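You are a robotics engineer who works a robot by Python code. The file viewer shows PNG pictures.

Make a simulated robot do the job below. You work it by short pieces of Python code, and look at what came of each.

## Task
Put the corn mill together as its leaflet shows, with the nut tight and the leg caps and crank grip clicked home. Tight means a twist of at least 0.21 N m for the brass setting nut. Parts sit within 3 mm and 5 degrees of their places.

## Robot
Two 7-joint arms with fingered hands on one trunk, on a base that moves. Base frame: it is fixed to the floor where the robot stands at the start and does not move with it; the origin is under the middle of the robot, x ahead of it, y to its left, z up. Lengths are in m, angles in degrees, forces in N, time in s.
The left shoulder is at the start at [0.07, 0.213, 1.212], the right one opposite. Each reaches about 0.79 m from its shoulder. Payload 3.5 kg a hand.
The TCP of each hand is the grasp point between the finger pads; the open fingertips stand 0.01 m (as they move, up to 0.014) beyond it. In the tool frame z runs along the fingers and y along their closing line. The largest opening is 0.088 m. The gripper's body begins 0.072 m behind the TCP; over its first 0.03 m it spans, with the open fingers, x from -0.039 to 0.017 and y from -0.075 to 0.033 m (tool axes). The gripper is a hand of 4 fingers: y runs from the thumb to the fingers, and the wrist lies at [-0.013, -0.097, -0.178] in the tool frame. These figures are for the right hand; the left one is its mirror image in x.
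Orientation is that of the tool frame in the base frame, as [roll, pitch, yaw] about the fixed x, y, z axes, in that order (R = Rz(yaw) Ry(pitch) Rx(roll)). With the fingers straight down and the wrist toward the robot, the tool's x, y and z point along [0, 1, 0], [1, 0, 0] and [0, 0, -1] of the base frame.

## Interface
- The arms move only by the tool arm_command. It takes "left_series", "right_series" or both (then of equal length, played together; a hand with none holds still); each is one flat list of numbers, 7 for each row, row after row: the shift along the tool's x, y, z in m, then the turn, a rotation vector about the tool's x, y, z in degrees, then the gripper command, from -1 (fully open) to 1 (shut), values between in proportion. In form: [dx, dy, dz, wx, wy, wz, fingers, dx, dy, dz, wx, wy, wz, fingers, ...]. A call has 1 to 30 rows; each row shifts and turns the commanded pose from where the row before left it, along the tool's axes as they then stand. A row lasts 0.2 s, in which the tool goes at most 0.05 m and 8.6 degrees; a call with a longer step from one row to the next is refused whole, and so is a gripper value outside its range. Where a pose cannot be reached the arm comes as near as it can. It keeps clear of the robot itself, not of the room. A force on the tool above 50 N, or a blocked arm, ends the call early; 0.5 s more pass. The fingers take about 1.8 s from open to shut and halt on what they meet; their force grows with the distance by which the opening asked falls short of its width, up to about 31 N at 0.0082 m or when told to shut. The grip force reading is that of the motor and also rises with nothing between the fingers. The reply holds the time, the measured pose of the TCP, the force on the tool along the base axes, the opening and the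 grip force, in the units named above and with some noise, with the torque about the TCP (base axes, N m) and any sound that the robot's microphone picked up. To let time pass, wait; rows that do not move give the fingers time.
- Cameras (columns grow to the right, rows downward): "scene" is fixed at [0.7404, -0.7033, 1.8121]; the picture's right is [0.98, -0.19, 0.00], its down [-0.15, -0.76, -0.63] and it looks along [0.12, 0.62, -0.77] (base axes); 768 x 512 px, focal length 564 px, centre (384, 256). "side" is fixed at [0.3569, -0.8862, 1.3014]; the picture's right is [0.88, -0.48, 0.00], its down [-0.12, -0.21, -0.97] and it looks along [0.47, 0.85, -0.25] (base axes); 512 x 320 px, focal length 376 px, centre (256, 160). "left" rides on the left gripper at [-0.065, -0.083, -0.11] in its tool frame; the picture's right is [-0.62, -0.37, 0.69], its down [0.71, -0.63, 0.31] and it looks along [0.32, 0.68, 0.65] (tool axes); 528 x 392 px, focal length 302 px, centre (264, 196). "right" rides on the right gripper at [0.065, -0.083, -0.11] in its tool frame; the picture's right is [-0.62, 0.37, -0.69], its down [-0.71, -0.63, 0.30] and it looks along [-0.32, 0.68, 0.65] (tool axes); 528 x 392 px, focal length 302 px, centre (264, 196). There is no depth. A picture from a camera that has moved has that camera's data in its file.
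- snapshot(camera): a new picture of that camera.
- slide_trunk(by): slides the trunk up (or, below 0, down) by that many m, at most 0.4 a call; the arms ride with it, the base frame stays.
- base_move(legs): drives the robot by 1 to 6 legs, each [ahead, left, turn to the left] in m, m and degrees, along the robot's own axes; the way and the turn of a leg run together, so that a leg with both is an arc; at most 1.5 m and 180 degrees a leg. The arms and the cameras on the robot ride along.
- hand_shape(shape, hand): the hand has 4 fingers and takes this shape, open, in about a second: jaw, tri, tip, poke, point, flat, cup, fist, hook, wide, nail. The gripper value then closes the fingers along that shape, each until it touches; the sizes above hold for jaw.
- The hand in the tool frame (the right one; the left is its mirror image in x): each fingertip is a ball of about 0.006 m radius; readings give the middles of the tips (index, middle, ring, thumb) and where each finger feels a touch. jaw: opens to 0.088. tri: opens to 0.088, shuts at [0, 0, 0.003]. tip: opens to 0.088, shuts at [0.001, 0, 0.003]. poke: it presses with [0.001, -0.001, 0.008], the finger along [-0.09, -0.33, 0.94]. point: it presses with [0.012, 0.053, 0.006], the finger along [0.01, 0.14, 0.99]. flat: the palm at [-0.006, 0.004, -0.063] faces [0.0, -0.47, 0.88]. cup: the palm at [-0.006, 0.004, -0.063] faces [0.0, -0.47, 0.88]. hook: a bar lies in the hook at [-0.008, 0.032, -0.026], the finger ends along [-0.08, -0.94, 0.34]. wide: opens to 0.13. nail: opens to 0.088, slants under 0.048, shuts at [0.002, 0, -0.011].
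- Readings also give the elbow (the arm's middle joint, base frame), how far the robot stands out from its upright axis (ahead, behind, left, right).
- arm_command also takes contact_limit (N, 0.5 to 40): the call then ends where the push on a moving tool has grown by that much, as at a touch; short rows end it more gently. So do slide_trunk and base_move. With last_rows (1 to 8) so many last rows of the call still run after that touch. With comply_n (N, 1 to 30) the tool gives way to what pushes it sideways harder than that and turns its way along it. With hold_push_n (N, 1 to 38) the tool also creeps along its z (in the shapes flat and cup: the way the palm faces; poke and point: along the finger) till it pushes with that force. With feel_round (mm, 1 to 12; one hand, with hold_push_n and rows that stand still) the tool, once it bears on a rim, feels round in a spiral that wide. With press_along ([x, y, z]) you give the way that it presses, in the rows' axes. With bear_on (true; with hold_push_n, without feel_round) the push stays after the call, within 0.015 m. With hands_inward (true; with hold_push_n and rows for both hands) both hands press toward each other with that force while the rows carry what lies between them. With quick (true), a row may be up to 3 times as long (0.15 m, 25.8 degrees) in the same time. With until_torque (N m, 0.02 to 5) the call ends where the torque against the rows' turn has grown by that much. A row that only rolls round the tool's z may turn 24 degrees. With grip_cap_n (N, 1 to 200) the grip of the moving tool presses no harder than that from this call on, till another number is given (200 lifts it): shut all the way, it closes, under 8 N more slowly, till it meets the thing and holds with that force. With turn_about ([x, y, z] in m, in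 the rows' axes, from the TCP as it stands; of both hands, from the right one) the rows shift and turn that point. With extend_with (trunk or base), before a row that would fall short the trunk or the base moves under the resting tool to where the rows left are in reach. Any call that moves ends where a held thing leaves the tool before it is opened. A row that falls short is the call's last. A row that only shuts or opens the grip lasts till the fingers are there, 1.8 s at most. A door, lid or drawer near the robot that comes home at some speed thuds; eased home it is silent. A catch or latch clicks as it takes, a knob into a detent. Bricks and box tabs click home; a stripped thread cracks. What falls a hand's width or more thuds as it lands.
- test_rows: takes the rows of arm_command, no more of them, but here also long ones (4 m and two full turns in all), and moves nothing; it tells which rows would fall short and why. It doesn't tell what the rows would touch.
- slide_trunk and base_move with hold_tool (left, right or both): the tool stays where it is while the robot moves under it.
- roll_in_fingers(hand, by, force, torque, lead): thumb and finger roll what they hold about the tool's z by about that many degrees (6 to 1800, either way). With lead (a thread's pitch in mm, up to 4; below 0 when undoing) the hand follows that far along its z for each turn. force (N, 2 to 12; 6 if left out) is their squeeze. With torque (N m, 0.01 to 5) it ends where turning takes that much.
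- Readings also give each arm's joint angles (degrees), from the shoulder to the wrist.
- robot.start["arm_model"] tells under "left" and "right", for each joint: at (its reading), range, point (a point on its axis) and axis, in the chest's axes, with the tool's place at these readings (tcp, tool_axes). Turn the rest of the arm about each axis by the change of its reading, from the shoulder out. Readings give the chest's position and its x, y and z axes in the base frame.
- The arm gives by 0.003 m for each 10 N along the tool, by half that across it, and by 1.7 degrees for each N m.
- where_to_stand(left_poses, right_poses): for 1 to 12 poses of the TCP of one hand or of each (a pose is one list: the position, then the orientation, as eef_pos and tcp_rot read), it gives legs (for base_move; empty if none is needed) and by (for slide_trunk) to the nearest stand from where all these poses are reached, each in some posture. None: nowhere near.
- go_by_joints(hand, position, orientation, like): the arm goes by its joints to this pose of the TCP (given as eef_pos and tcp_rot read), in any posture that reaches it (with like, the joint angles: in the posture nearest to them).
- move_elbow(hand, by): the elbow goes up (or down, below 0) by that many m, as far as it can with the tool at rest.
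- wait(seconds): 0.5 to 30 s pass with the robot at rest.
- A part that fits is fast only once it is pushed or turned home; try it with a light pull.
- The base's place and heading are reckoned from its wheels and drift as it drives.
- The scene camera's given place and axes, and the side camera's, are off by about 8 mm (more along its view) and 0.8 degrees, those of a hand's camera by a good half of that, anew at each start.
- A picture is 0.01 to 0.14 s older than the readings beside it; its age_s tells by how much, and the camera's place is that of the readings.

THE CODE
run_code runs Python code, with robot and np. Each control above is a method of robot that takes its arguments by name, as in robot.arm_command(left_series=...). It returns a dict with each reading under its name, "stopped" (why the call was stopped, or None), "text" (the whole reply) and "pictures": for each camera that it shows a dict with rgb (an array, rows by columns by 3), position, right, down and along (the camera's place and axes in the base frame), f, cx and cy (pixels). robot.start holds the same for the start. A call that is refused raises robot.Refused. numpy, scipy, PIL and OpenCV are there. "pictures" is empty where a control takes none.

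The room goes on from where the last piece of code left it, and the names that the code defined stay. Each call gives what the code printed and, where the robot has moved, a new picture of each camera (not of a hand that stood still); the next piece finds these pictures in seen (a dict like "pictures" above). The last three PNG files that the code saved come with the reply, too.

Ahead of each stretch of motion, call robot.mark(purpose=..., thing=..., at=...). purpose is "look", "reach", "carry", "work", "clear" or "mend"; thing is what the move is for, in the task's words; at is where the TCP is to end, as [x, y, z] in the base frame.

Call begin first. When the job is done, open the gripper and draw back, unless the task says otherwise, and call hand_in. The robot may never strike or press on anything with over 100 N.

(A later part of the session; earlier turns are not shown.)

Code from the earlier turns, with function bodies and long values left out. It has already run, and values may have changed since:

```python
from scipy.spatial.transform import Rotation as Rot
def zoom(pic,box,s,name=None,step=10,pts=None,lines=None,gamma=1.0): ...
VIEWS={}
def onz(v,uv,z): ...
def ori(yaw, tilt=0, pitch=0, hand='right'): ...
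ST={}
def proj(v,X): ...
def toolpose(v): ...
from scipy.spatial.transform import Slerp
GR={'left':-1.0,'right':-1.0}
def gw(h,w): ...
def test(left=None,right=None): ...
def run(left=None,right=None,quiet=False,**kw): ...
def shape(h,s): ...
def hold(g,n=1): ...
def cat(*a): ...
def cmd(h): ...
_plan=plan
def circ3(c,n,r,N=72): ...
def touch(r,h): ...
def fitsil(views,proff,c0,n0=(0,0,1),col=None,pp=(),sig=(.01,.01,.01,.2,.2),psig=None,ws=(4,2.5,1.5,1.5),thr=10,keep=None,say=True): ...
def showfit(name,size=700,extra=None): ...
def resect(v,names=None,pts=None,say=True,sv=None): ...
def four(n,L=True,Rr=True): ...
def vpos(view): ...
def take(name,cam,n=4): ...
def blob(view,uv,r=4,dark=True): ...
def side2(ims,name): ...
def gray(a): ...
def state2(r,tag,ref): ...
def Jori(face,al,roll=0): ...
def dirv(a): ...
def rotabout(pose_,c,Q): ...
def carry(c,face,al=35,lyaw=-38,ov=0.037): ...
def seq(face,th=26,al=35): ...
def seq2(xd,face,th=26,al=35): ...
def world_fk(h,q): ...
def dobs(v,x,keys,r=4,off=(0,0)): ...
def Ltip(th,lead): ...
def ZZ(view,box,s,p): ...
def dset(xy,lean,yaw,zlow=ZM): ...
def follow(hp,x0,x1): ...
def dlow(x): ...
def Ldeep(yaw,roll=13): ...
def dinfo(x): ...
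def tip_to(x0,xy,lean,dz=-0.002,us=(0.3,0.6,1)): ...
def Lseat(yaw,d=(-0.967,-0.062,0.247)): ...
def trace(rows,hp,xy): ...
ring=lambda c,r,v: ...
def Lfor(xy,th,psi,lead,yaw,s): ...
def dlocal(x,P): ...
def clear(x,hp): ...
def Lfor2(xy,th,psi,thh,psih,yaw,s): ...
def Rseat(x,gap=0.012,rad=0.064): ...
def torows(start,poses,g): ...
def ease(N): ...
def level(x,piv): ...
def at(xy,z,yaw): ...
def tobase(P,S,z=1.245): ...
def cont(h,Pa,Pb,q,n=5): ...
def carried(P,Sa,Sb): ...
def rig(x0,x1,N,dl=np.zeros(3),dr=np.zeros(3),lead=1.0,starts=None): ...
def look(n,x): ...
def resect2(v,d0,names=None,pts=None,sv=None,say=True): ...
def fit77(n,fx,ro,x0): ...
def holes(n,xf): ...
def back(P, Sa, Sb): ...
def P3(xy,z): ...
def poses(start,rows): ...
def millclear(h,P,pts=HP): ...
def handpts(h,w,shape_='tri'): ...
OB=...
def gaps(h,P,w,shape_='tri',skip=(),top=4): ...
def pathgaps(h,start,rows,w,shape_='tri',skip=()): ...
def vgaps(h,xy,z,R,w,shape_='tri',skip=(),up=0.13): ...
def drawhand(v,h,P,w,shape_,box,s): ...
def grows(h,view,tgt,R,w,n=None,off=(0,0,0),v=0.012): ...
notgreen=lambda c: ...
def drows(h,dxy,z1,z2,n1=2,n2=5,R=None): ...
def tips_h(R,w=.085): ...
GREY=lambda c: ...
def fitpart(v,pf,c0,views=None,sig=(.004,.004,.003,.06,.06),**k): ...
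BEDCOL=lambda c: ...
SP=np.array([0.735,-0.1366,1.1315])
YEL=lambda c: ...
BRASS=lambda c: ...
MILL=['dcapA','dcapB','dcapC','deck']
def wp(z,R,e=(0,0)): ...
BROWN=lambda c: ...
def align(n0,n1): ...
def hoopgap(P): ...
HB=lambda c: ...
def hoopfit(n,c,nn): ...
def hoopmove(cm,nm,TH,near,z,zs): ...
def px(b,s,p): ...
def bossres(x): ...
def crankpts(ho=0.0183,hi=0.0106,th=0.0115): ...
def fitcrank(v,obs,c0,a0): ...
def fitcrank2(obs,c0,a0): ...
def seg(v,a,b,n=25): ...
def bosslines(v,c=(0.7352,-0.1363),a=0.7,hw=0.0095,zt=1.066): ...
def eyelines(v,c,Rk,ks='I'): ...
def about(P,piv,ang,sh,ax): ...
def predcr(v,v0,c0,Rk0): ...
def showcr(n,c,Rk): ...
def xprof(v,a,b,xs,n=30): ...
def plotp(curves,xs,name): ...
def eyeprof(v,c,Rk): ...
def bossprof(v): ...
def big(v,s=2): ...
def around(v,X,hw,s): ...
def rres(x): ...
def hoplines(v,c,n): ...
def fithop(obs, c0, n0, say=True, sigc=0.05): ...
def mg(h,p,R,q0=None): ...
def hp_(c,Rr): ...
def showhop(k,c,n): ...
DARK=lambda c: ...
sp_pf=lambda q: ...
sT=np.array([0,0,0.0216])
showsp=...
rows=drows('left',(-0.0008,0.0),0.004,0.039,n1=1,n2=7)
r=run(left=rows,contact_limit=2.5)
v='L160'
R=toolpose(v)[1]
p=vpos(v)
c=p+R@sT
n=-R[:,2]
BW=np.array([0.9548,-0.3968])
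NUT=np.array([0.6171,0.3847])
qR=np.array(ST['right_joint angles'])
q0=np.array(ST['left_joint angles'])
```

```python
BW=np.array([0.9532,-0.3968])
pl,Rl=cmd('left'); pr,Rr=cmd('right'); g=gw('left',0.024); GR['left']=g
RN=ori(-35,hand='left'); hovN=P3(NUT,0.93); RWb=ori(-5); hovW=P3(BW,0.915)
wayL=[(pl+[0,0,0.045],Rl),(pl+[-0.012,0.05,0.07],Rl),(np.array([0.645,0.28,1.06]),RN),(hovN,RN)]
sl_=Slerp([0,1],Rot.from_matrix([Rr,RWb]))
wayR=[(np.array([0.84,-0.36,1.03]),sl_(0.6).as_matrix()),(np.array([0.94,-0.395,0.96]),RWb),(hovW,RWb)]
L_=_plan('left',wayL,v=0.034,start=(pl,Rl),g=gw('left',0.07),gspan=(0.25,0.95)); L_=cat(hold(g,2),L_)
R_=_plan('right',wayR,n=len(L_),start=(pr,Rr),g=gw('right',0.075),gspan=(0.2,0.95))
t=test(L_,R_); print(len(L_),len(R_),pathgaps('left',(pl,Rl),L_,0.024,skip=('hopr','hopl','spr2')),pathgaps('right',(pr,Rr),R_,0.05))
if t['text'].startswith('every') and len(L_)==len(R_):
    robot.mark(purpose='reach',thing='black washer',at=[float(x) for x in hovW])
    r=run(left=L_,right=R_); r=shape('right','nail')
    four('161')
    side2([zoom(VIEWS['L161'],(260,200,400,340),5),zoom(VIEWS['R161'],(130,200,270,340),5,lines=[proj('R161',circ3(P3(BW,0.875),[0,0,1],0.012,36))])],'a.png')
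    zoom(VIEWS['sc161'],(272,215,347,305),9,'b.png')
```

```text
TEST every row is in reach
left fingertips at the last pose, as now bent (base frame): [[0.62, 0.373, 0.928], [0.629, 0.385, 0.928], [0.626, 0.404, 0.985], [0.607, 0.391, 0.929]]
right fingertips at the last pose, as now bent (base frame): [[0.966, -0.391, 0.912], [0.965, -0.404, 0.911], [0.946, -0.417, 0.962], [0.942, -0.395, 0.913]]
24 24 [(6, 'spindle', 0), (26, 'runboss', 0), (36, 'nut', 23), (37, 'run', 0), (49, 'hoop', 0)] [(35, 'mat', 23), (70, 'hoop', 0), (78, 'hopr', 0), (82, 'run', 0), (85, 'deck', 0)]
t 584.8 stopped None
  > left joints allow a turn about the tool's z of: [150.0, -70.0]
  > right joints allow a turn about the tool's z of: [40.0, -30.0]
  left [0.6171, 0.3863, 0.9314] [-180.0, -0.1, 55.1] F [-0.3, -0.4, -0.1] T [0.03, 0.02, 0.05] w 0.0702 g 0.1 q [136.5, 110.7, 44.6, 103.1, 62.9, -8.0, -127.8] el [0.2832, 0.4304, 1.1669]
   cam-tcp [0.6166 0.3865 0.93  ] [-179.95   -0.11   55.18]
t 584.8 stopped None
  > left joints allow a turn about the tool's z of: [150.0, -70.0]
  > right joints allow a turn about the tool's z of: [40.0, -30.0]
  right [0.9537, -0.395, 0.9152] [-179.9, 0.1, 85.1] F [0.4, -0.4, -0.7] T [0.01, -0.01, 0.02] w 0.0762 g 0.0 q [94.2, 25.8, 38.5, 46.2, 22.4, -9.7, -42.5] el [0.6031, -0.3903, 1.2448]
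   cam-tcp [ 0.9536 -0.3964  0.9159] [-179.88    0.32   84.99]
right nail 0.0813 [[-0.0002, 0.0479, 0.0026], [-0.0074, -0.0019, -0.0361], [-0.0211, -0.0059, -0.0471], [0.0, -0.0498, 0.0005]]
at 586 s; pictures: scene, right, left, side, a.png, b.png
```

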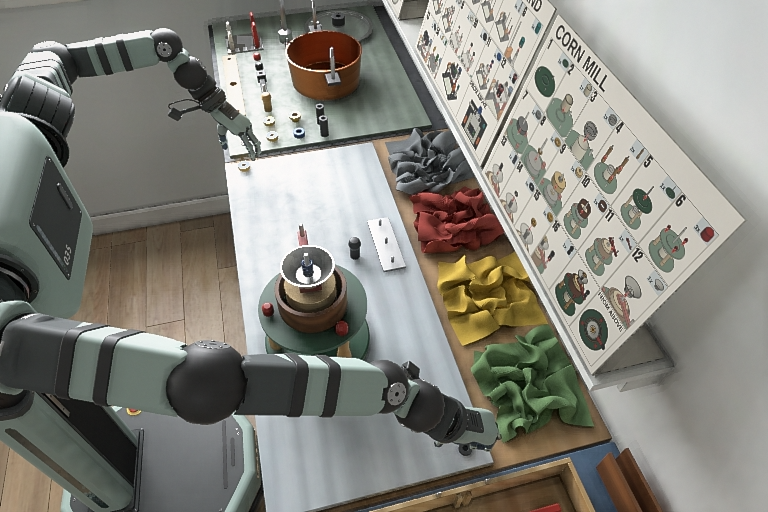

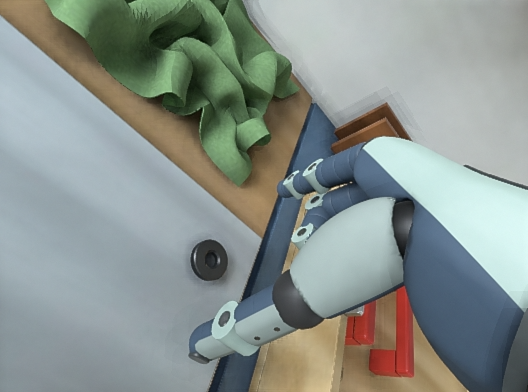

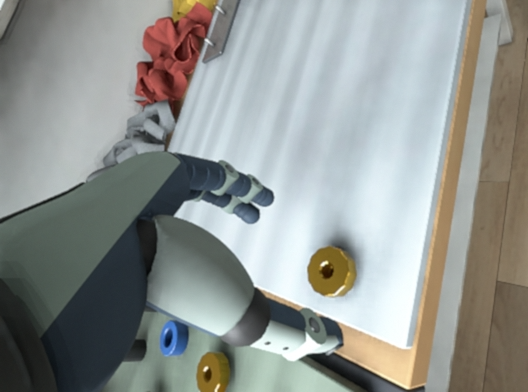

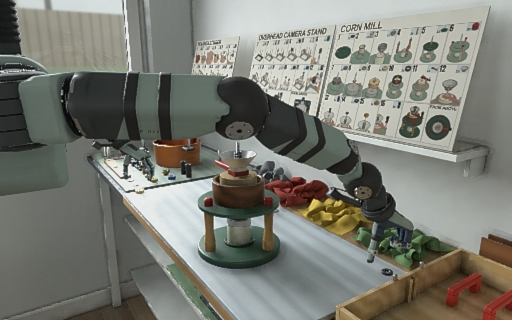

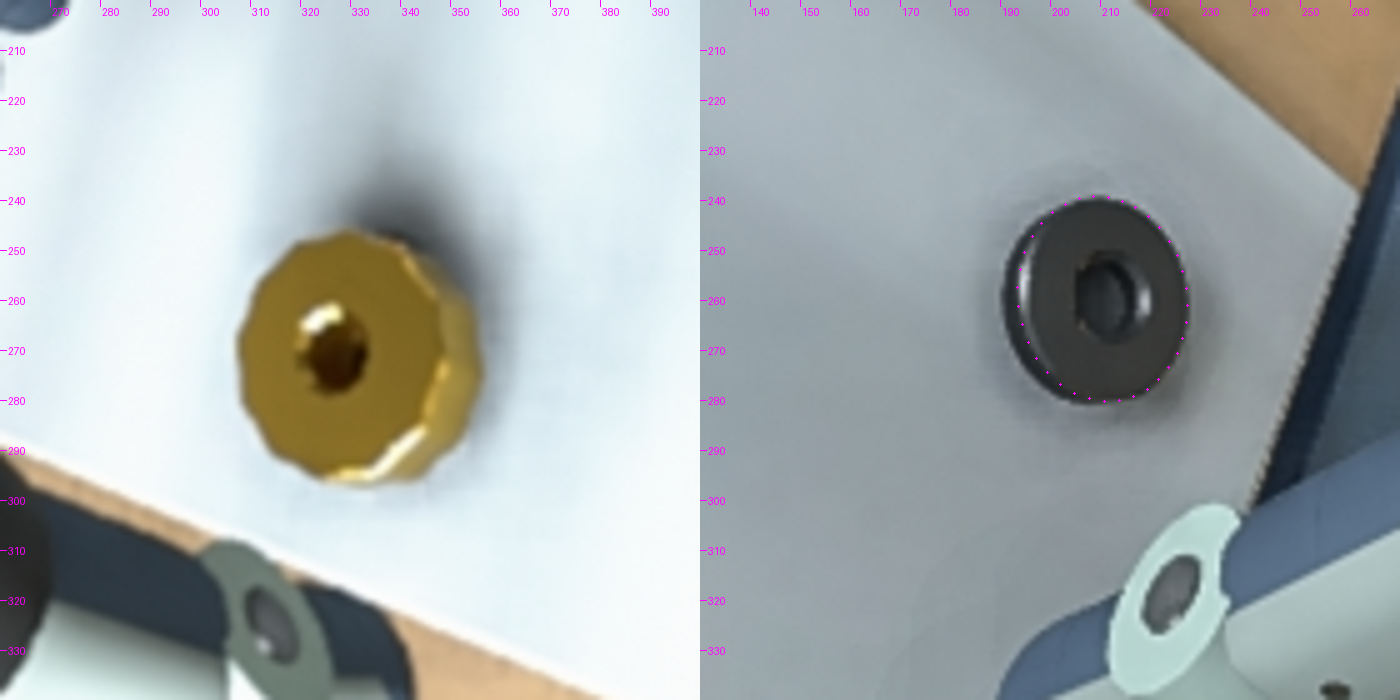

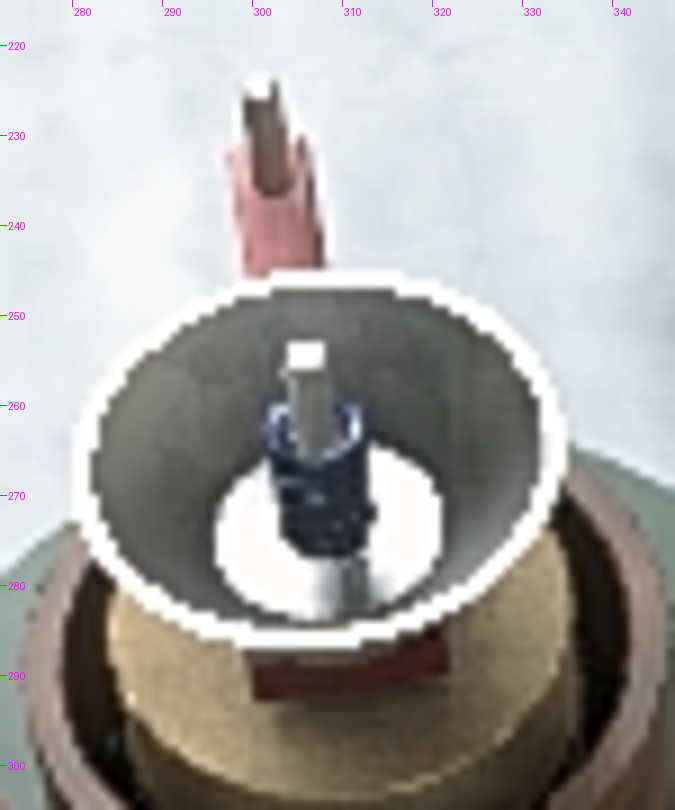

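```python
BLK=lambda c:(np.asarray(c)[...,:3].mean(-1)<115)
w_pf=lambda q:[(0,q[0]-0.0004),(0.0004,q[0]),(q[1]-0.0004,q[0]),(q[1],q[0]-0.0004)]
cw,nw,pw=fitsil(['R161'],w_pf,P3(BW,0.871),pp=(0.012,0.004),sig=(.003,.003,.0001,.002,.002),psig=[.002,.002],col=BLK)
cw2,_,pw2=fitsil(['R161','sc160','sd160'],w_pf,P3(BW,0.871),pp=(0.012,0.004),sig=(.003,.003,.002,.002,.002),psig=[.002,.002],col=BLK); showfit('a.png',400)
n_pf=lambda q:[(0,q[2]),(q[3],q[2]),(q[3]+0.0001,q[0]),(q[1]-0.0005,q[0]),(q[1],q[0]-0.0005)]
cn,nn,pn=fitsil(['L161','L98','L100','sc160','sd160'],n_pf,P3(NUT,0.871),pp=(0.0145,0.014,0.008,0.004),sig=(.003,.003,.0003,.002,.002),psig=[.002,.003,.002,.002],col=BRASS); showfit('b.png',300)
print([ (k,np.round(proj(k,P3(NUT,0.88)))) for k in ('R143','R122','R127','R150','R160')])
side2([around('R122',P3(NUT,0.88),14,20),around('R150',P3(NUT,0.88),14,20)],'c.png')
```

```text
c [ 0.9532 -0.397   0.871 ] lean [0. 0.] pp [0.0119 0.0046] +- [0.17 0.19 0.1  0.11 0.11]
    {'R161': (90, 0.06)}
c [ 0.9534 -0.3971  0.8707] lean [0.   0.01] pp [0.0119 0.0045] +- [0.18 0.16 0.4  0.11 0.11]
    {'R161': (91, 0.07), 'sc160': (41, 0.13), 'sd160': (29, 0.25)}
c [0.6185 0.3859 0.871 ] lean [ 0. -0.] pp [0.0146 0.0143 0.0082 0.0048] +- [0.12 0.1  0.29 0.11 0.11]
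    {'L161': (57, 0.57), 'L98': (64, 0.4), 'L100': (43, 0.66), 'sd160': (6, 0.16)}
[('R143', array([160.,  76.])), ('R122', array([142.,  49.])), ('R127', array([160.,  76.])), ('R150', array([160.,  77.])), ('R160', array([159.,  77.]))]
at 586 s; pictures: a.png, b.png, c.png
```

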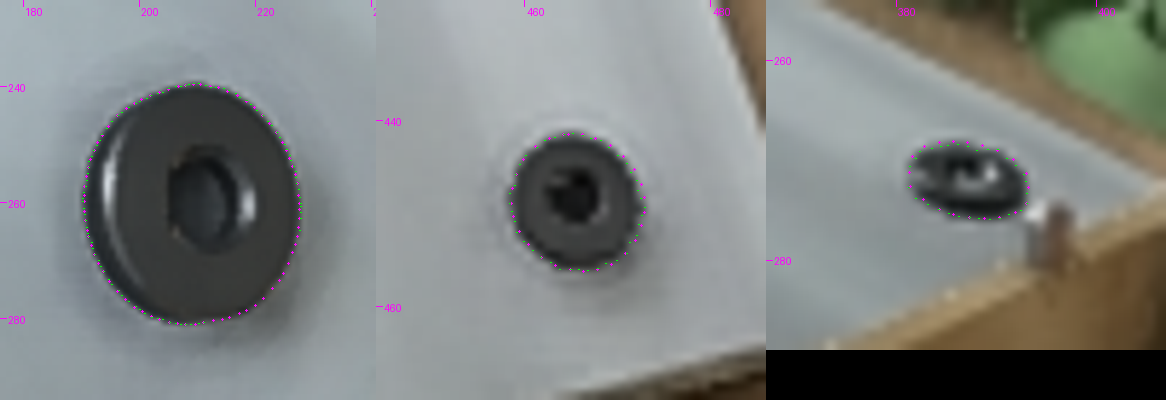

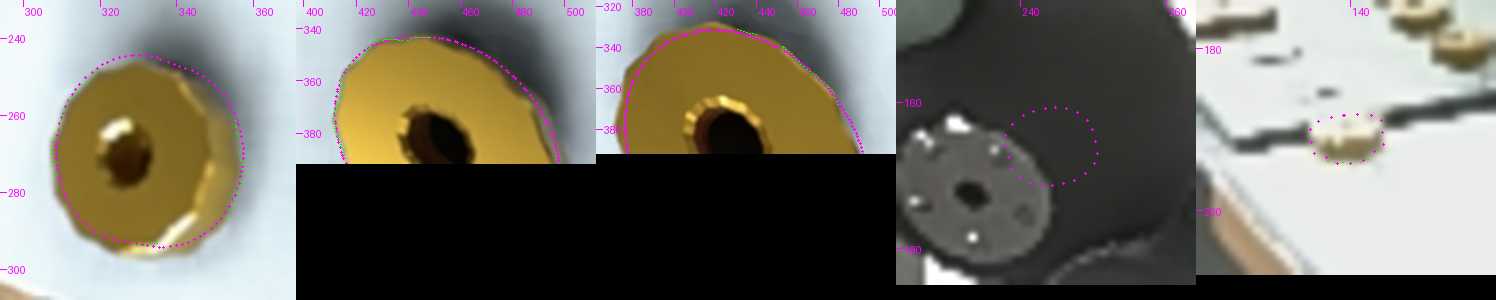

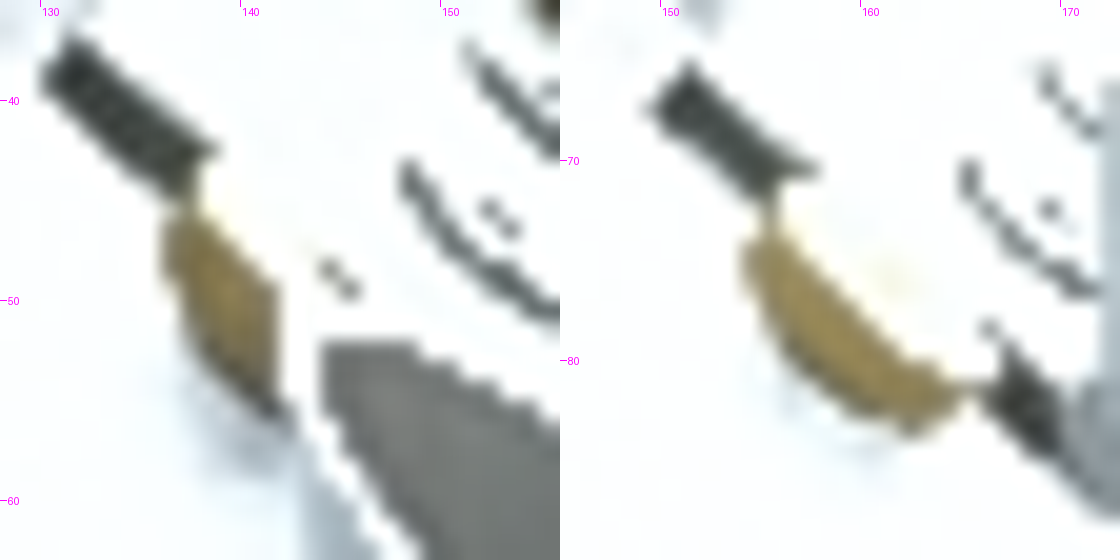

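```python
BW=np.array([0.9533,-0.397]); BWPF=w_pf((0.0119,0.0045))
cn,nn,pn=fitsil(['L161'],n_pf,P3(NUT,0.871),pp=(0.0147,0.014,0.008,0.005),sig=(.003,.003,.0001,.002,.002),psig=[.001,.0003,.0005,.002],col=BRASS,ws=(4,3,2,1.5,1.5)); showfit('b.png',500)
print(onz('L161',px((260,200),5,(333,349)),0.885))
NUT=onz('L161',px((260,200),5,(333,349)),0.885)[:2]; OB.pop('nut',None)
r=shape('left','tip')
R_=grows('right','R161',P3(BW,0.871+0.006+0.007),RWb,0.035,off=(0.002,0,-0.011),n=8)
L_=grows('left','L161',P3(NUT,0.881),RN,0.044,off=(-0.001,-0.0005,0.003),n=8)
t=test(L_,R_)
robot.mark(purpose='reach',thing='black washer',at=[0.953,-0.399,0.873])
r=run(left=L_,right=R_,contact_limit=4); print(r['left_fingertips'],r['right_fingertips'])
four('162')
cw,nw=fitpart('R162',BWPF,P3(BW,0.871),sig=(.003,.003,.0003,.003,.003),col=BLK); showfit('a.png',500)
zoom(VIEWS['L162'],(220,190,360,330),6,'c.png',lines=[proj('L162',circ3(P3(NUT,0.885),[0,0,1],0.0147,48)),proj('L162',circ3(P3(NUT,0.885),[0,0,1],0.005,24))]); p,R=toolpose('L162'); print(R.T@(P3(NUT,0.885)-p))
```

```text
c [0.6187 0.3875 0.871 ] lean [-0. -0.] pp [0.0149 0.014  0.008  0.005 ] +- [0.29 0.11 0.1  0.11 0.11]
    {'L161': (118, 0.26)}
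[0.619  0.3873 0.885 ]
left tip 0.0793 [[-0.0006, 0.0454, 0.0033], [0.0082, -0.0026, -0.0347], [0.0214, -0.0059, -0.0472], [0.0, -0.0504, 0.0006]]
right err [-0.1661 -0.0845  0.3162]
left err [-0.021   1.3717 -0.7791]
TEST every row is in reach
left fingertips at the last pose, as now bent (base frame): [[0.657, 0.36, 0.881], [0.623, 0.394, 0.923], [0.628, 0.407, 0.931], [0.58, 0.415, 0.883]]
right fingertips at the last pose, as now bent (base frame): [[1.001, -0.403, 0.87], [0.949, -0.407, 0.911], [0.945, -0.419, 0.919], [0.903, -0.395, 0.871]]
t 592.1 stopped None
  > left joints allow a turn about the tool's z of: [160.0, -80.0]
  > right joints allow a turn about the tool's z of: [30.0, -20.0]
  left [0.6207, 0.3861, 0.8839] [180.0, 0.1, 55.1] F [-0.8, -0.2, 0.0] T [0.02, 0.01, -0.02] w 0.0448 g 0.1 q [139.5, 109.1, 31.1, 98.1, 52.9, -8.6, -131.2] el [0.2949, 0.4315, 1.1661]
   cam-tcp [0.6196 0.3866 0.8834] [-179.87    0.09   55.04]
t 592.1 stopped None
  > left joints allow a turn about the tool's z of: [160.0, -80.0]
  > right joints allow a turn about the tool's z of: [30.0, -20.0]
  right [0.9555, -0.4, 0.8728] [-179.9, 0.1, 85.1] F [0.1, 0.3, 0.3] T [0.03, -0.02, 0.01] w 0.0349 g 0.0 q [85.9, 22.7, 38.1, 36.3, 18.1, -12.0, -41.9] el [0.6043, -0.3783, 1.205]
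   cam-tcp [ 0.9548 -0.3994  0.8724] [-179.94    0.23   85.01]
[[0.0003, 0.0258, 0.0036], [0.0082, -0.0028, -0.0398], [0.0214, -0.0059, -0.0472], [0.0001, -0.0294, 0.0031]] [[0.0006, 0.0228, -0.0105], [-0.0073, -0.0027, -0.0403], [-0.0209, -0.0052, -0.0465], [0.0004, -0.0241, -0.0113]]
c [ 0.9534 -0.3963  0.871 ] lean [-0.  0.] pp [] +- [0.26 0.18 0.29 0.17 0.17]
    {'R162': (59, 0.07)}
   in tool [ 0.003  -0.0016  0.0014] [-0.004  -0.0011 -1.    ]
[ 0.0002 -0.0008 -0.0016]
at 592 s; pictures: scene, right, left, side, b.png, a.png, c.png
```

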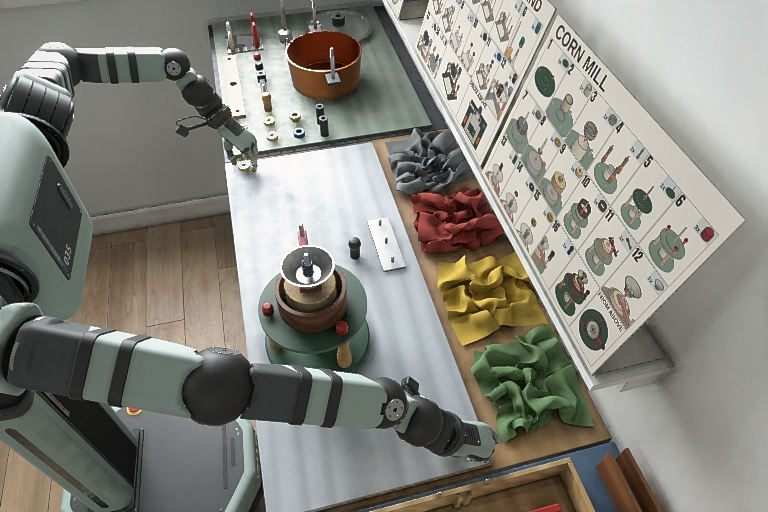

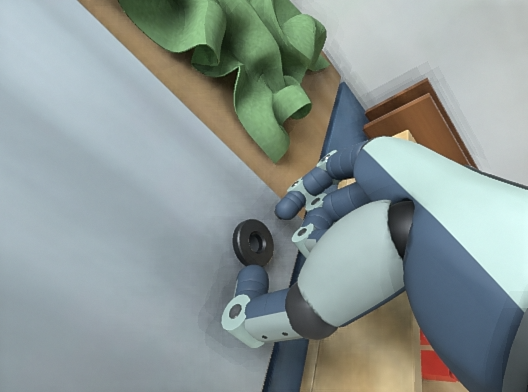

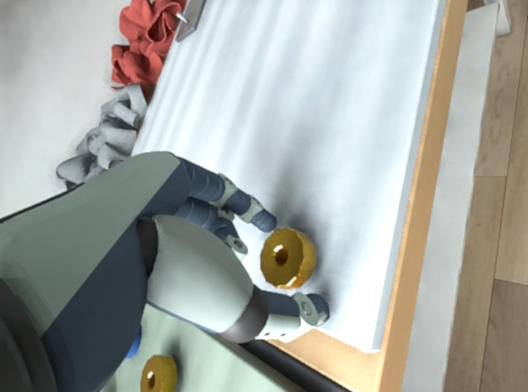

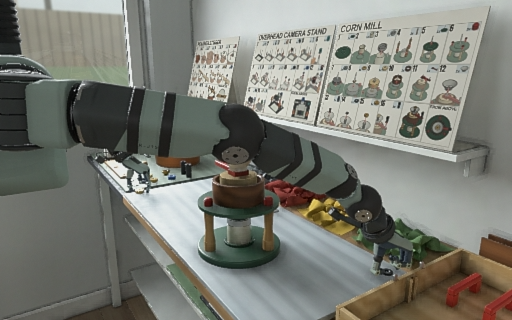

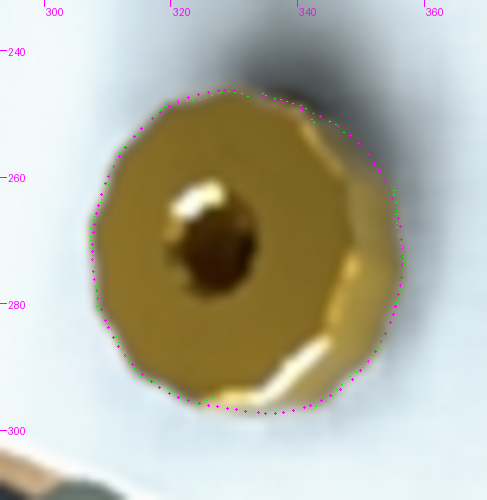

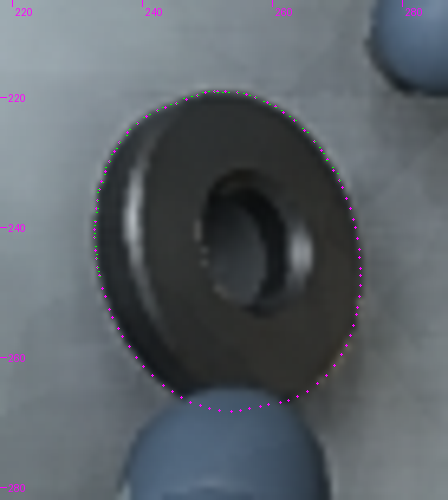

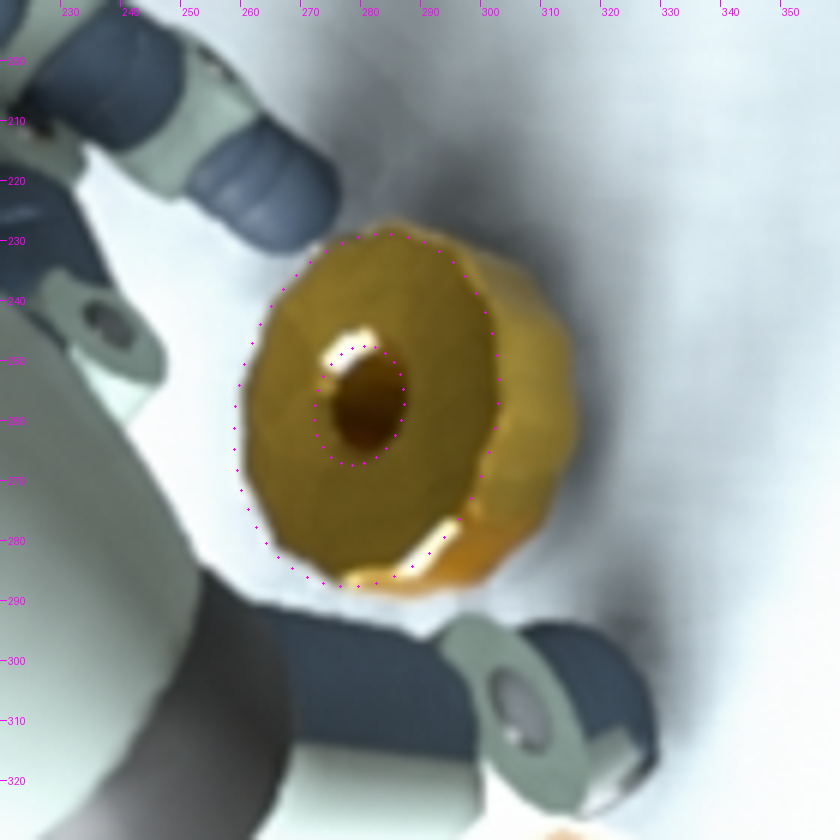

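```python
g=GR['right']
rows=np.array([[0.0021,-0.0009,0.0015,0,0,0,g],[0,0,0.003,0,0,0,g]],float)
robot.mark(purpose='reach',thing='black washer',at=[0.954,-0.398,0.866])
r=run(right=rows,contact_limit=3)
r=run(right=hold(g,5),hold_push_n=3); print(r['right_fingertips'])
take('R163','right'); cw,nw=fitpart('R163',BWPF,P3(BW,0.871),sig=(.003,.003,.0015,.003,.003),col=BLK); showfit('a.png',500)
```

```text
t 593.2 stopped None
  > right joints allow a turn about the tool's z of: [30.0, -20.0]
  right [0.9543, -0.3969, 0.8686] [-179.9, 0.1, 85.1] F [0.5, -0.2, -0.3] T [-0.02, 0.02, 0.04] w 0.035 g 0.1 q [85.3, 22.3, 38.1, 36.1, 17.9, -11.6, -41.6] el [0.6061, -0.3742, 1.1975]
   cam-tcp [ 0.9538 -0.397   0.8674] [-179.95    0.29   85.03]
t 594.6 stopped None
  > right joints allow a turn about the tool's z of: [30.0, -20.0]
  right [0.9541, -0.3971, 0.8674] [179.8, 0.3, 85.2] F [0.3, 0.6, 4.5] T [0.0, -0.06, -0.01] w 0.0337 g 0.0 q [84.9, 22.2, 38.1, 35.6, 17.6, -11.7, -41.5] el [0.6044, -0.374, 1.196]
   cam-tcp [ 0.9538 -0.3967  0.8665] [179.97   0.2   85.  ]
[[0.0006, 0.0228, -0.0105], [-0.0073, -0.0027, -0.0403], [-0.0209, -0.0052, -0.0465], [0.0004, -0.0241, -0.0113]]
c [ 0.9527 -0.3965  0.8709] lean [-0.  0.] pp [] +- [1.   0.7  1.24 0.17 0.17]
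    {'R163': (45, 0.06)}
   in tool [-0.     -0.0011 -0.0043] [-0.0035  0.0007 -1.    ]
at 595 s; pictures: scene, right, side, a.png
```

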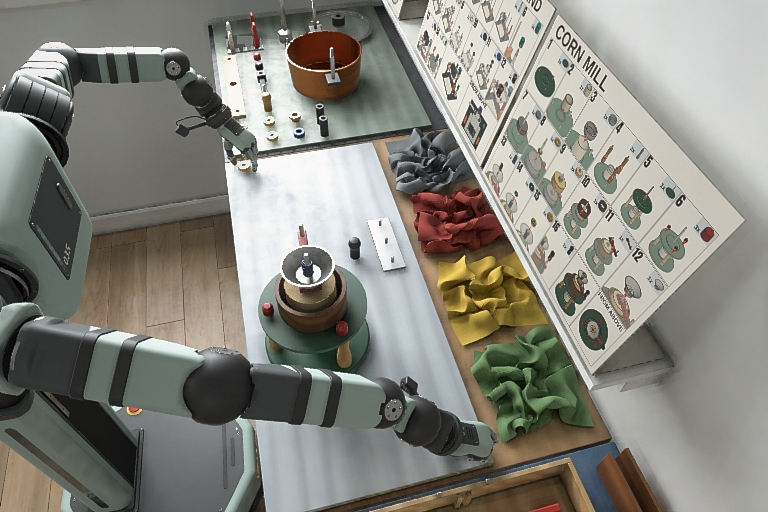

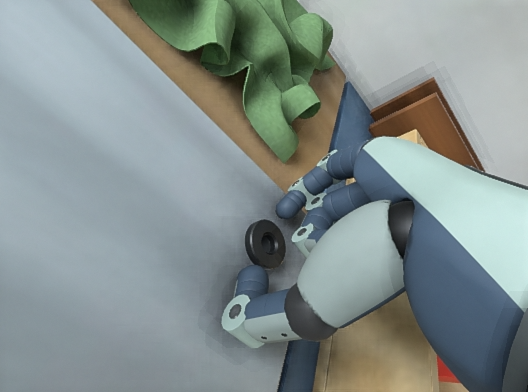

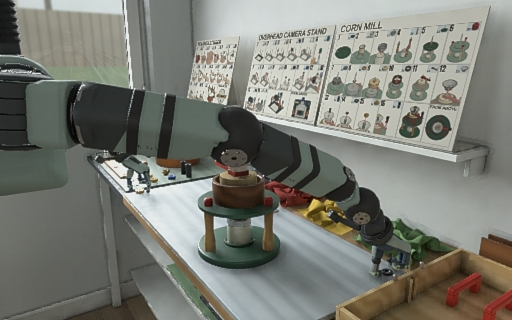

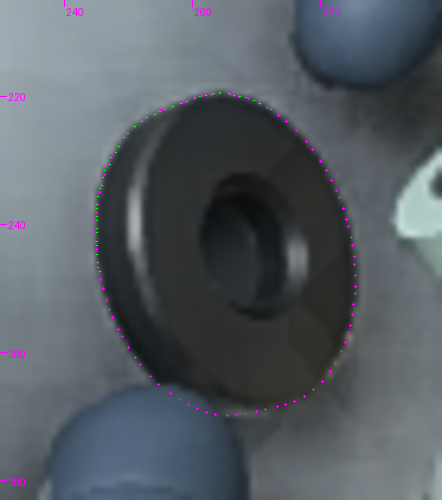

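```python
r=run(right=hold(1,3),grip_cap_n=5,hold_push_n=3); touch(r,'right')
robot.mark(purpose='carry',thing='black washer',at=[0.735,-0.137,1.137])
rows=np.array([[0,0,-0.004,0,0,0,1],[0,0,-0.008,0,0,0,1],[0,0,-0.008,0,0,0,1],[0,0,-0.006,0,0,0,1]],float)
r=run(right=rows); touch(r,'right')
take('R164','right'); p,R=toolpose('R164')
cw,nw=fitpart('R164',BWPF,p+R@[0.001,0,-0.003],sig=(.003,.003,.002,.1,.1),col=BLK); showfit('a.png',500)
big('R164',1.5).save('b.png')
```

```text
t 599.7 stopped None
  > right joints allow a turn about the tool's z of: [30.0, -20.0]
  right [0.9541, -0.398, 0.8663] [180.0, 0.3, 85.2] F [-0.8, -0.5, 2.4] T [0.01, 0.02, 0.02] w 0.0188 g 4.9 q [85.0, 22.2, 38.1, 35.7, 17.7, -11.8, -41.5] el [0.6044, -0.374, 1.196]
   cam-tcp [ 0.952  -0.3974  0.8658] [-179.87    0.15   85.02]
[[0.0021, 0.0153, -0.0102], [-0.0069, -0.0031, -0.0459], [-0.0204, -0.0061, -0.0519], [0.002, -0.0166, -0.0118]] ['right_touch: [[0.001, 0.0115, -0.0074], -, -, [0.0016, -0.0119, -0.009]]']
t 600.9 stopped None
  > right joints allow a turn about the tool's z of: [30.0, -20.0]
  right [0.9537, -0.3981, 0.8928] [180.0, 0.3, 85.2] F [-0.3, 0.3, -0.2] T [0.0, 0.02, 0.02] w 0.0181 g 5.5 q [90.4, 24.5, 37.6, 42.4, 19.7, -10.2, -41.6] el [0.6026, -0.387, 1.2226]
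   cam-tcp [ 0.9541 -0.3969  0.8912] [-179.98    0.26   85.13]
[[0.0022, 0.0137, -0.0112], [-0.0069, -0.0015, -0.0478], [-0.0215, -0.0046, -0.0531], [0.0025, -0.0159, -0.0113]] ['right_touch: [[0.0006, 0.0109, -0.0078], -, -, [-0.0004, -0.0124, -0.0059]]']
c [ 0.9534 -0.3964  0.8946] lean [-3.74  6.07] pp [] +- [1.34 0.94 1.58 2.22 2.54]
    {'R164': (56, 0.09)}
   in tool [ 0.0004 -0.0008 -0.0035] [ 0.0953 -0.0739 -0.9927]
at 601 s; pictures: scene, right, side, a.png, b.png
```

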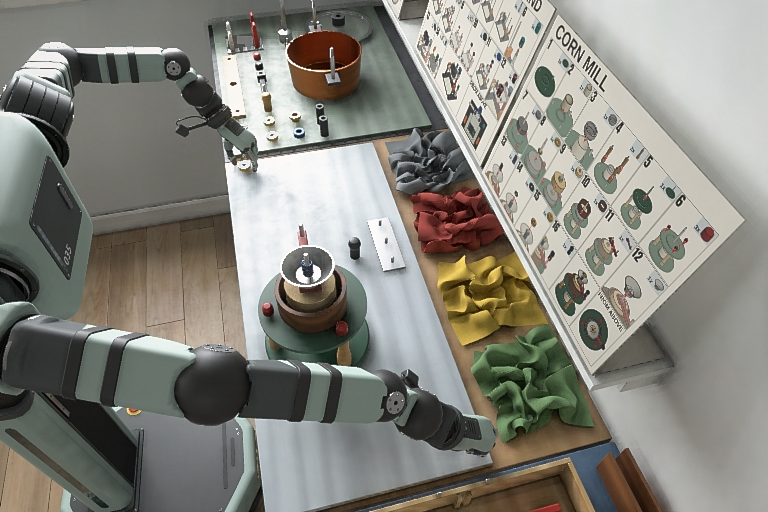

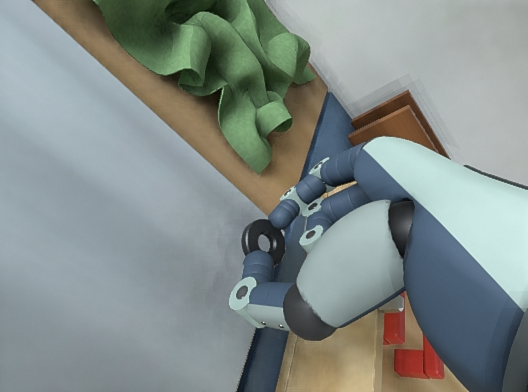

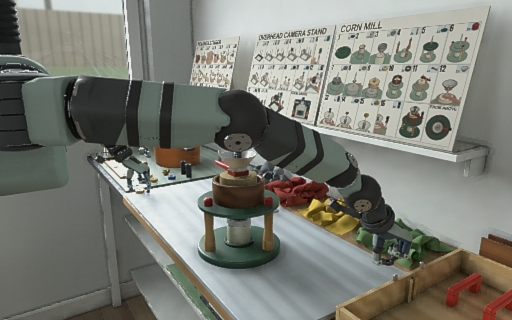

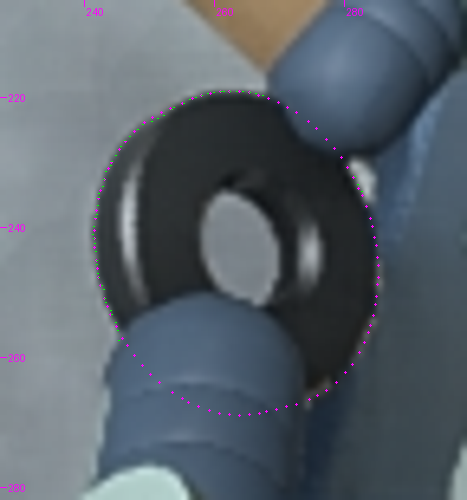

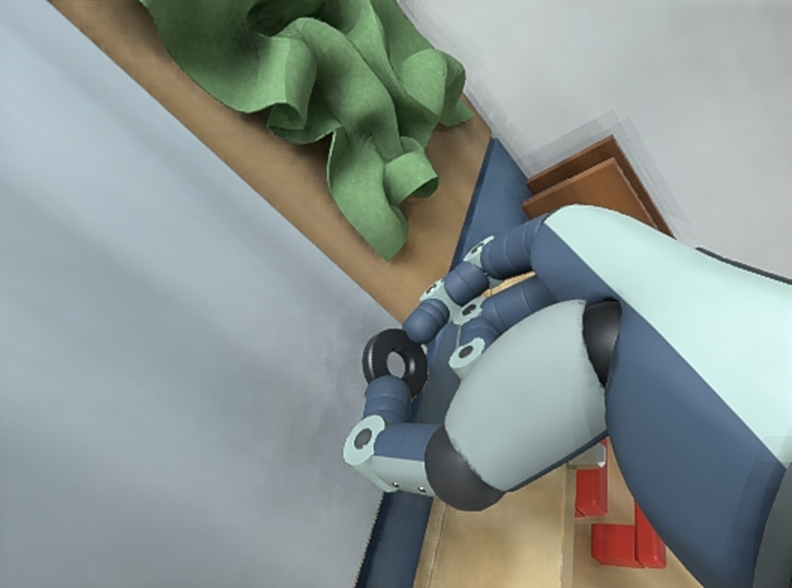

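```python
wT=R.T@(cw-p); wN=R.T@nw
robot.mark(purpose='reach',thing='brass setting nut',at=[0.6196,0.3866,0.8834])
r=run(left=hold(1,3),grip_cap_n=8); touch(r,'left')
take('L165','left'); NUTPF=n_pf((0.0148,0.014,0.008,0.005))
cn,nn=fitpart('L165',NUTPF,P3(NUT,0.871),sig=(.003,.003,.0003,.05,.05),col=BRASS)
pc,Rc=cmd('left')
robot.mark(purpose='carry',thing='brass setting nut',at=[0.735,-0.1366,1.15])
r=run(left=_plan('left',[(pc+[0.002,-0.004,0.035],Rc)],v=0.014,start=(pc,Rc))); touch(r,'left')
take('L166','left'); p6,R6=toolpose('L165'); p,R=toolpose('L166')
cn,nn=fitpart('L166',NUTPF,p+R@R6.T@(cn-p6),sig=(.002,.002,.001,.1,.1),col=BRASS); showfit('a.png',600)
```

```text
t 603.0 stopped None
  > left joints allow a turn about the tool's z of: [160.0, -80.0]
  left [0.6208, 0.3861, 0.8839] [180.0, 0.1, 55.1] F [0.6, 0.6, 1.2] T [0.0, -0.03, 0.0] w 0.0235 g 8.4 q [139.5, 109.2, 31.1, 98.2, 52.9, -8.5, -131.2] el [0.2919, 0.4313, 1.1634]
   cam-tcp [0.6197 0.3865 0.8834] [-179.87    0.08   55.05]
[[0.0002, 0.0176, 0.0031], [0.0074, -0.0027, -0.0483], [0.0207, -0.0066, -0.0522], [-0.0012, -0.0197, 0.0016]] ['left_touch: [[0.0011, 0.0132, 0.003], -, -, [-0.0005, -0.015, 0.0019]]']
c [0.6202 0.3871 0.8711] lean [-1.18 -1.57] pp [] +- [0.34 0.19 0.29 0.8  1.21]
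    {'L165': (121, 0.23)}
   in tool [0.0008 0.0001 0.0123] [-0.0357 -0.0033 -0.9994]
t 605.2 stopped None
  > left joints allow a turn about the tool's z of: [150.0, -70.0]
  left [0.6222, 0.3817, 0.9207] [180.0, 0.0, 55.1] F [-0.3, 0.1, -0.5] T [0.04, -0.01, -0.01] w 0.0234 g 7.7 q [137.4, 109.7, 40.6, 102.4, 59.8, -7.8, -127.6] el [0.2893, 0.4316, 1.1678]
   cam-tcp [0.6214 0.3818 0.9194] [-179.83    0.1    55.15]
[[0.0002, 0.0176, 0.0031], [0.0072, -0.0018, -0.0492], [0.0203, -0.0041, -0.055], [-0.0012, -0.0197, 0.0016]] ['left_touch: [[0.0004, 0.0125, 0.0023], -, -, [0.0009, -0.0153, 0.0018]]']
c [0.6217 0.3824 0.9072] lean [-0.5  -0.64] pp [] +- [0.76 0.22 0.7  1.11 1.44]
    {'L166': (116, 0.26)}
   in tool [ 0.0007 -0.      0.0123] [-0.016  -0.0038 -0.9999]
at 605 s; pictures: scene, left, side, a.png
```

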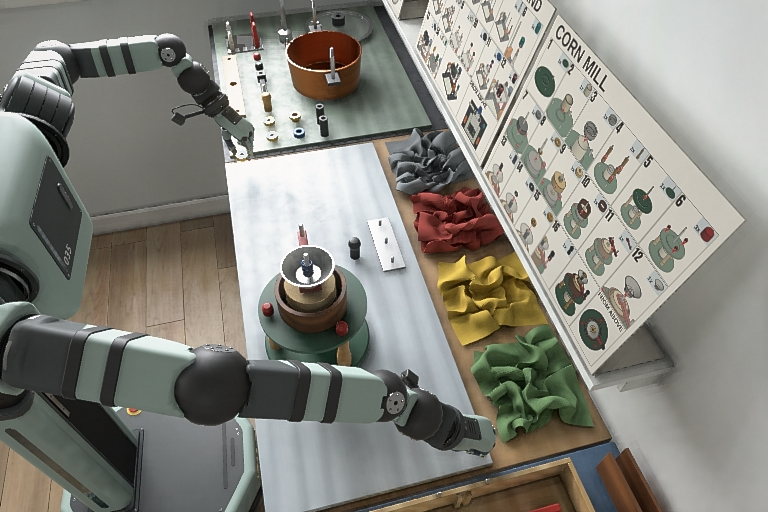

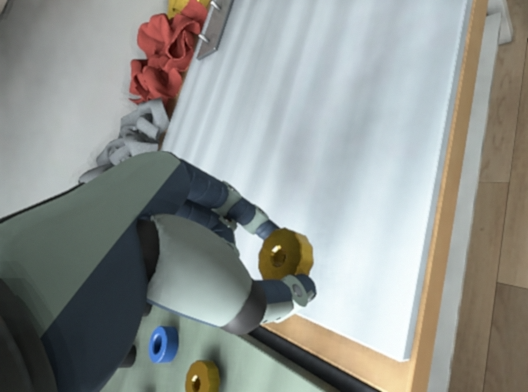

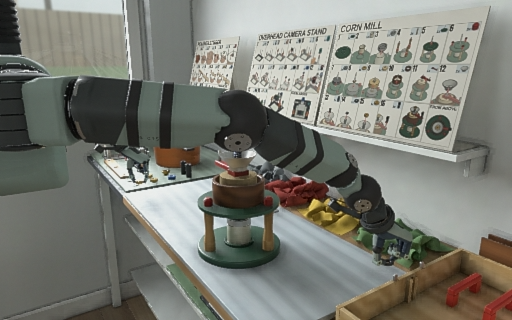

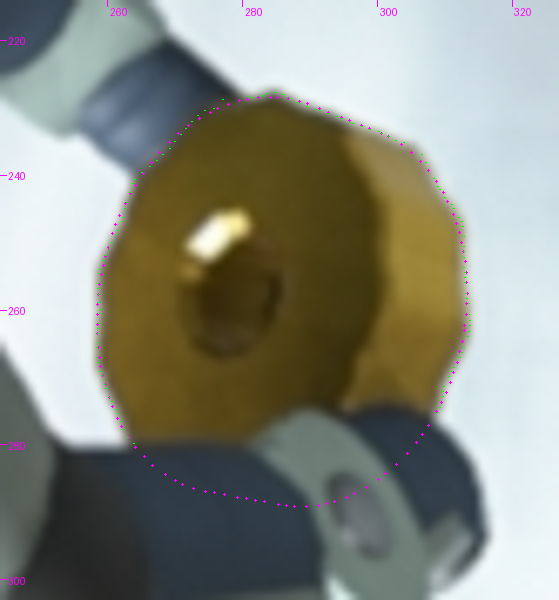

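```python
nT_=np.array([0.0005,-0.0003,0.0123])
pl,Rl=cmd('left'); pr,Rr=cmd('right')
R20=ori(20); RWm=align(R20@(0.7*wN+0.3*np.array([0,0,-1.]))/np.linalg.norm(0.7*wN+0.3*np.array([0,0,-1.])),np.array([0,0,1.]))@R20
hovW=P3([0.7352,-0.1366],1.1315+0.008)-RWm@wT
sl_=Slerp([0,1],Rot.from_matrix([Rr,RWm]))
wayR=[(np.array([0.91,-0.35,1.01]),sl_(0.3).as_matrix()),(np.array([0.80,-0.215,1.142]),sl_(0.9).as_matrix()),(hovW,RWm)]
R_=_plan('right',wayR,v=0.03,start=(pr,Rr))
L_=_plan('left',[(np.array([0.645,0.31,1.02]),RN),(np.array([0.69,0.11,1.14]),RN)],n=len(R_),start=(pl,Rl))
t=test(L_,R_); print(len(R_),pathgaps('right',(pr,Rr),R_,0.02,'nail'))
if t['text'].startswith('every') and len(L_)==len(R_):
    robot.mark(purpose='carry',thing='black washer',at=[float(x) for x in hovW])
    r=run(left=L_,right=R_); touch(r,'right')
    four('167'); v='R167'; resect(v,MILL); R=toolpose(v)[1]; p=vpos(v); c=p+R@wT; n=R@wN; print(c,n)
    def wl(v,c,n): return [proj(v,circ3(c,n,0.0119,48)),proj(v,circ3(c+0.0045*n,n,0.0119,48)),proj(v,circ3(SP,[0,0,1],0.004,24))]
    def showw(k,c,n):
        zoom(VIEWS['R'+k],(190,195,310,295),8,'a.png',lines=wl('R'+k,c,n))
        side2([zoom(VIEWS['sc'+k],(285,230,325,280),14,lines=wl('sc'+k,c,n)),zoom(VIEWS['sd'+k],(218,120,258,165),15.5,lines=wl('sd'+k,c,n))],'b.png')
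    showw('167',c,n)
```

```text
TEST every row is in reach
left fingertips at the last pose, as now bent (base frame): [[0.704, 0.1, 1.137], [0.692, 0.117, 1.189], [0.699, 0.129, 1.195], [0.674, 0.121, 1.138]]
right fingertips at the last pose, as now bent (base frame): [[0.748, -0.13, 1.147], [0.74, -0.146, 1.184], [0.743, -0.16, 1.189], [0.721, -0.141, 1.149]]
18 [(5, 'spindle', 16), (18, 'spr2', 17), (21, 'mat', 0), (22, 'hopr', 17), (31, 'hopl', 17)]
t 609.3 stopped None
  > left joints allow a turn about the tool's z of: [170.0, -160.0]
  > right joints allow a turn about the tool's z of: [90.0, -210.0]
  left [0.6898, 0.109, 1.1417] [180.0, 0.0, 55.1] F [0.7, -0.2, 0.0] T [-0.02, 0.03, -0.01] w 0.0224 g 8.0 q [143.4, 57.5, 57.4, 129.5, 53.0, -7.1, -49.2] el [0.4453, 0.3819, 1.3787]
   cam-tcp [0.6912 0.1101 1.1404] [-179.99    0.07   55.09]
t 609.3 stopped None
  > left joints allow a turn about the tool's z of: [170.0, -160.0]
  > right joints allow a turn about the tool's z of: [90.0, -210.0]
  right [0.7362, -0.1362, 1.1368] [-177.0, -3.9, 110.0] F [-0.6, -0.1, -0.9] T [0.03, 0.03, 0.01] w 0.0159 g 5.1 q [141.2, 27.1, 53.4, 116.9, 44.0, -4.9, -18.5] el [0.5127, -0.3934, 1.4464]
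   cam-tcp [ 0.7362 -0.1365  1.1352] [-176.91   -3.8   109.87]
[[0.0018, 0.0142, -0.01], [-0.0069, -0.0015, -0.0478], [-0.0216, -0.0045, -0.0534], [0.0025, -0.0159, -0.0113]] ['right_touch: [[-0.0014, 0.0106, -0.005], -, -, [-0.0006, -0.0109, -0.0053]]']
R167 dv [ 0.5 -1.3 -1.6] [-0.01 -0.05  0.02] {'dcapA': (24, 0.42), 'dcapB': (103, 0.32), 'deck': (108, 0.23)}
[ 0.7362 -0.1379  1.1372] [-0.0291  0.0205  0.9994]
at 609 s; pictures: scene, right, left, side, a.png, b.png
```

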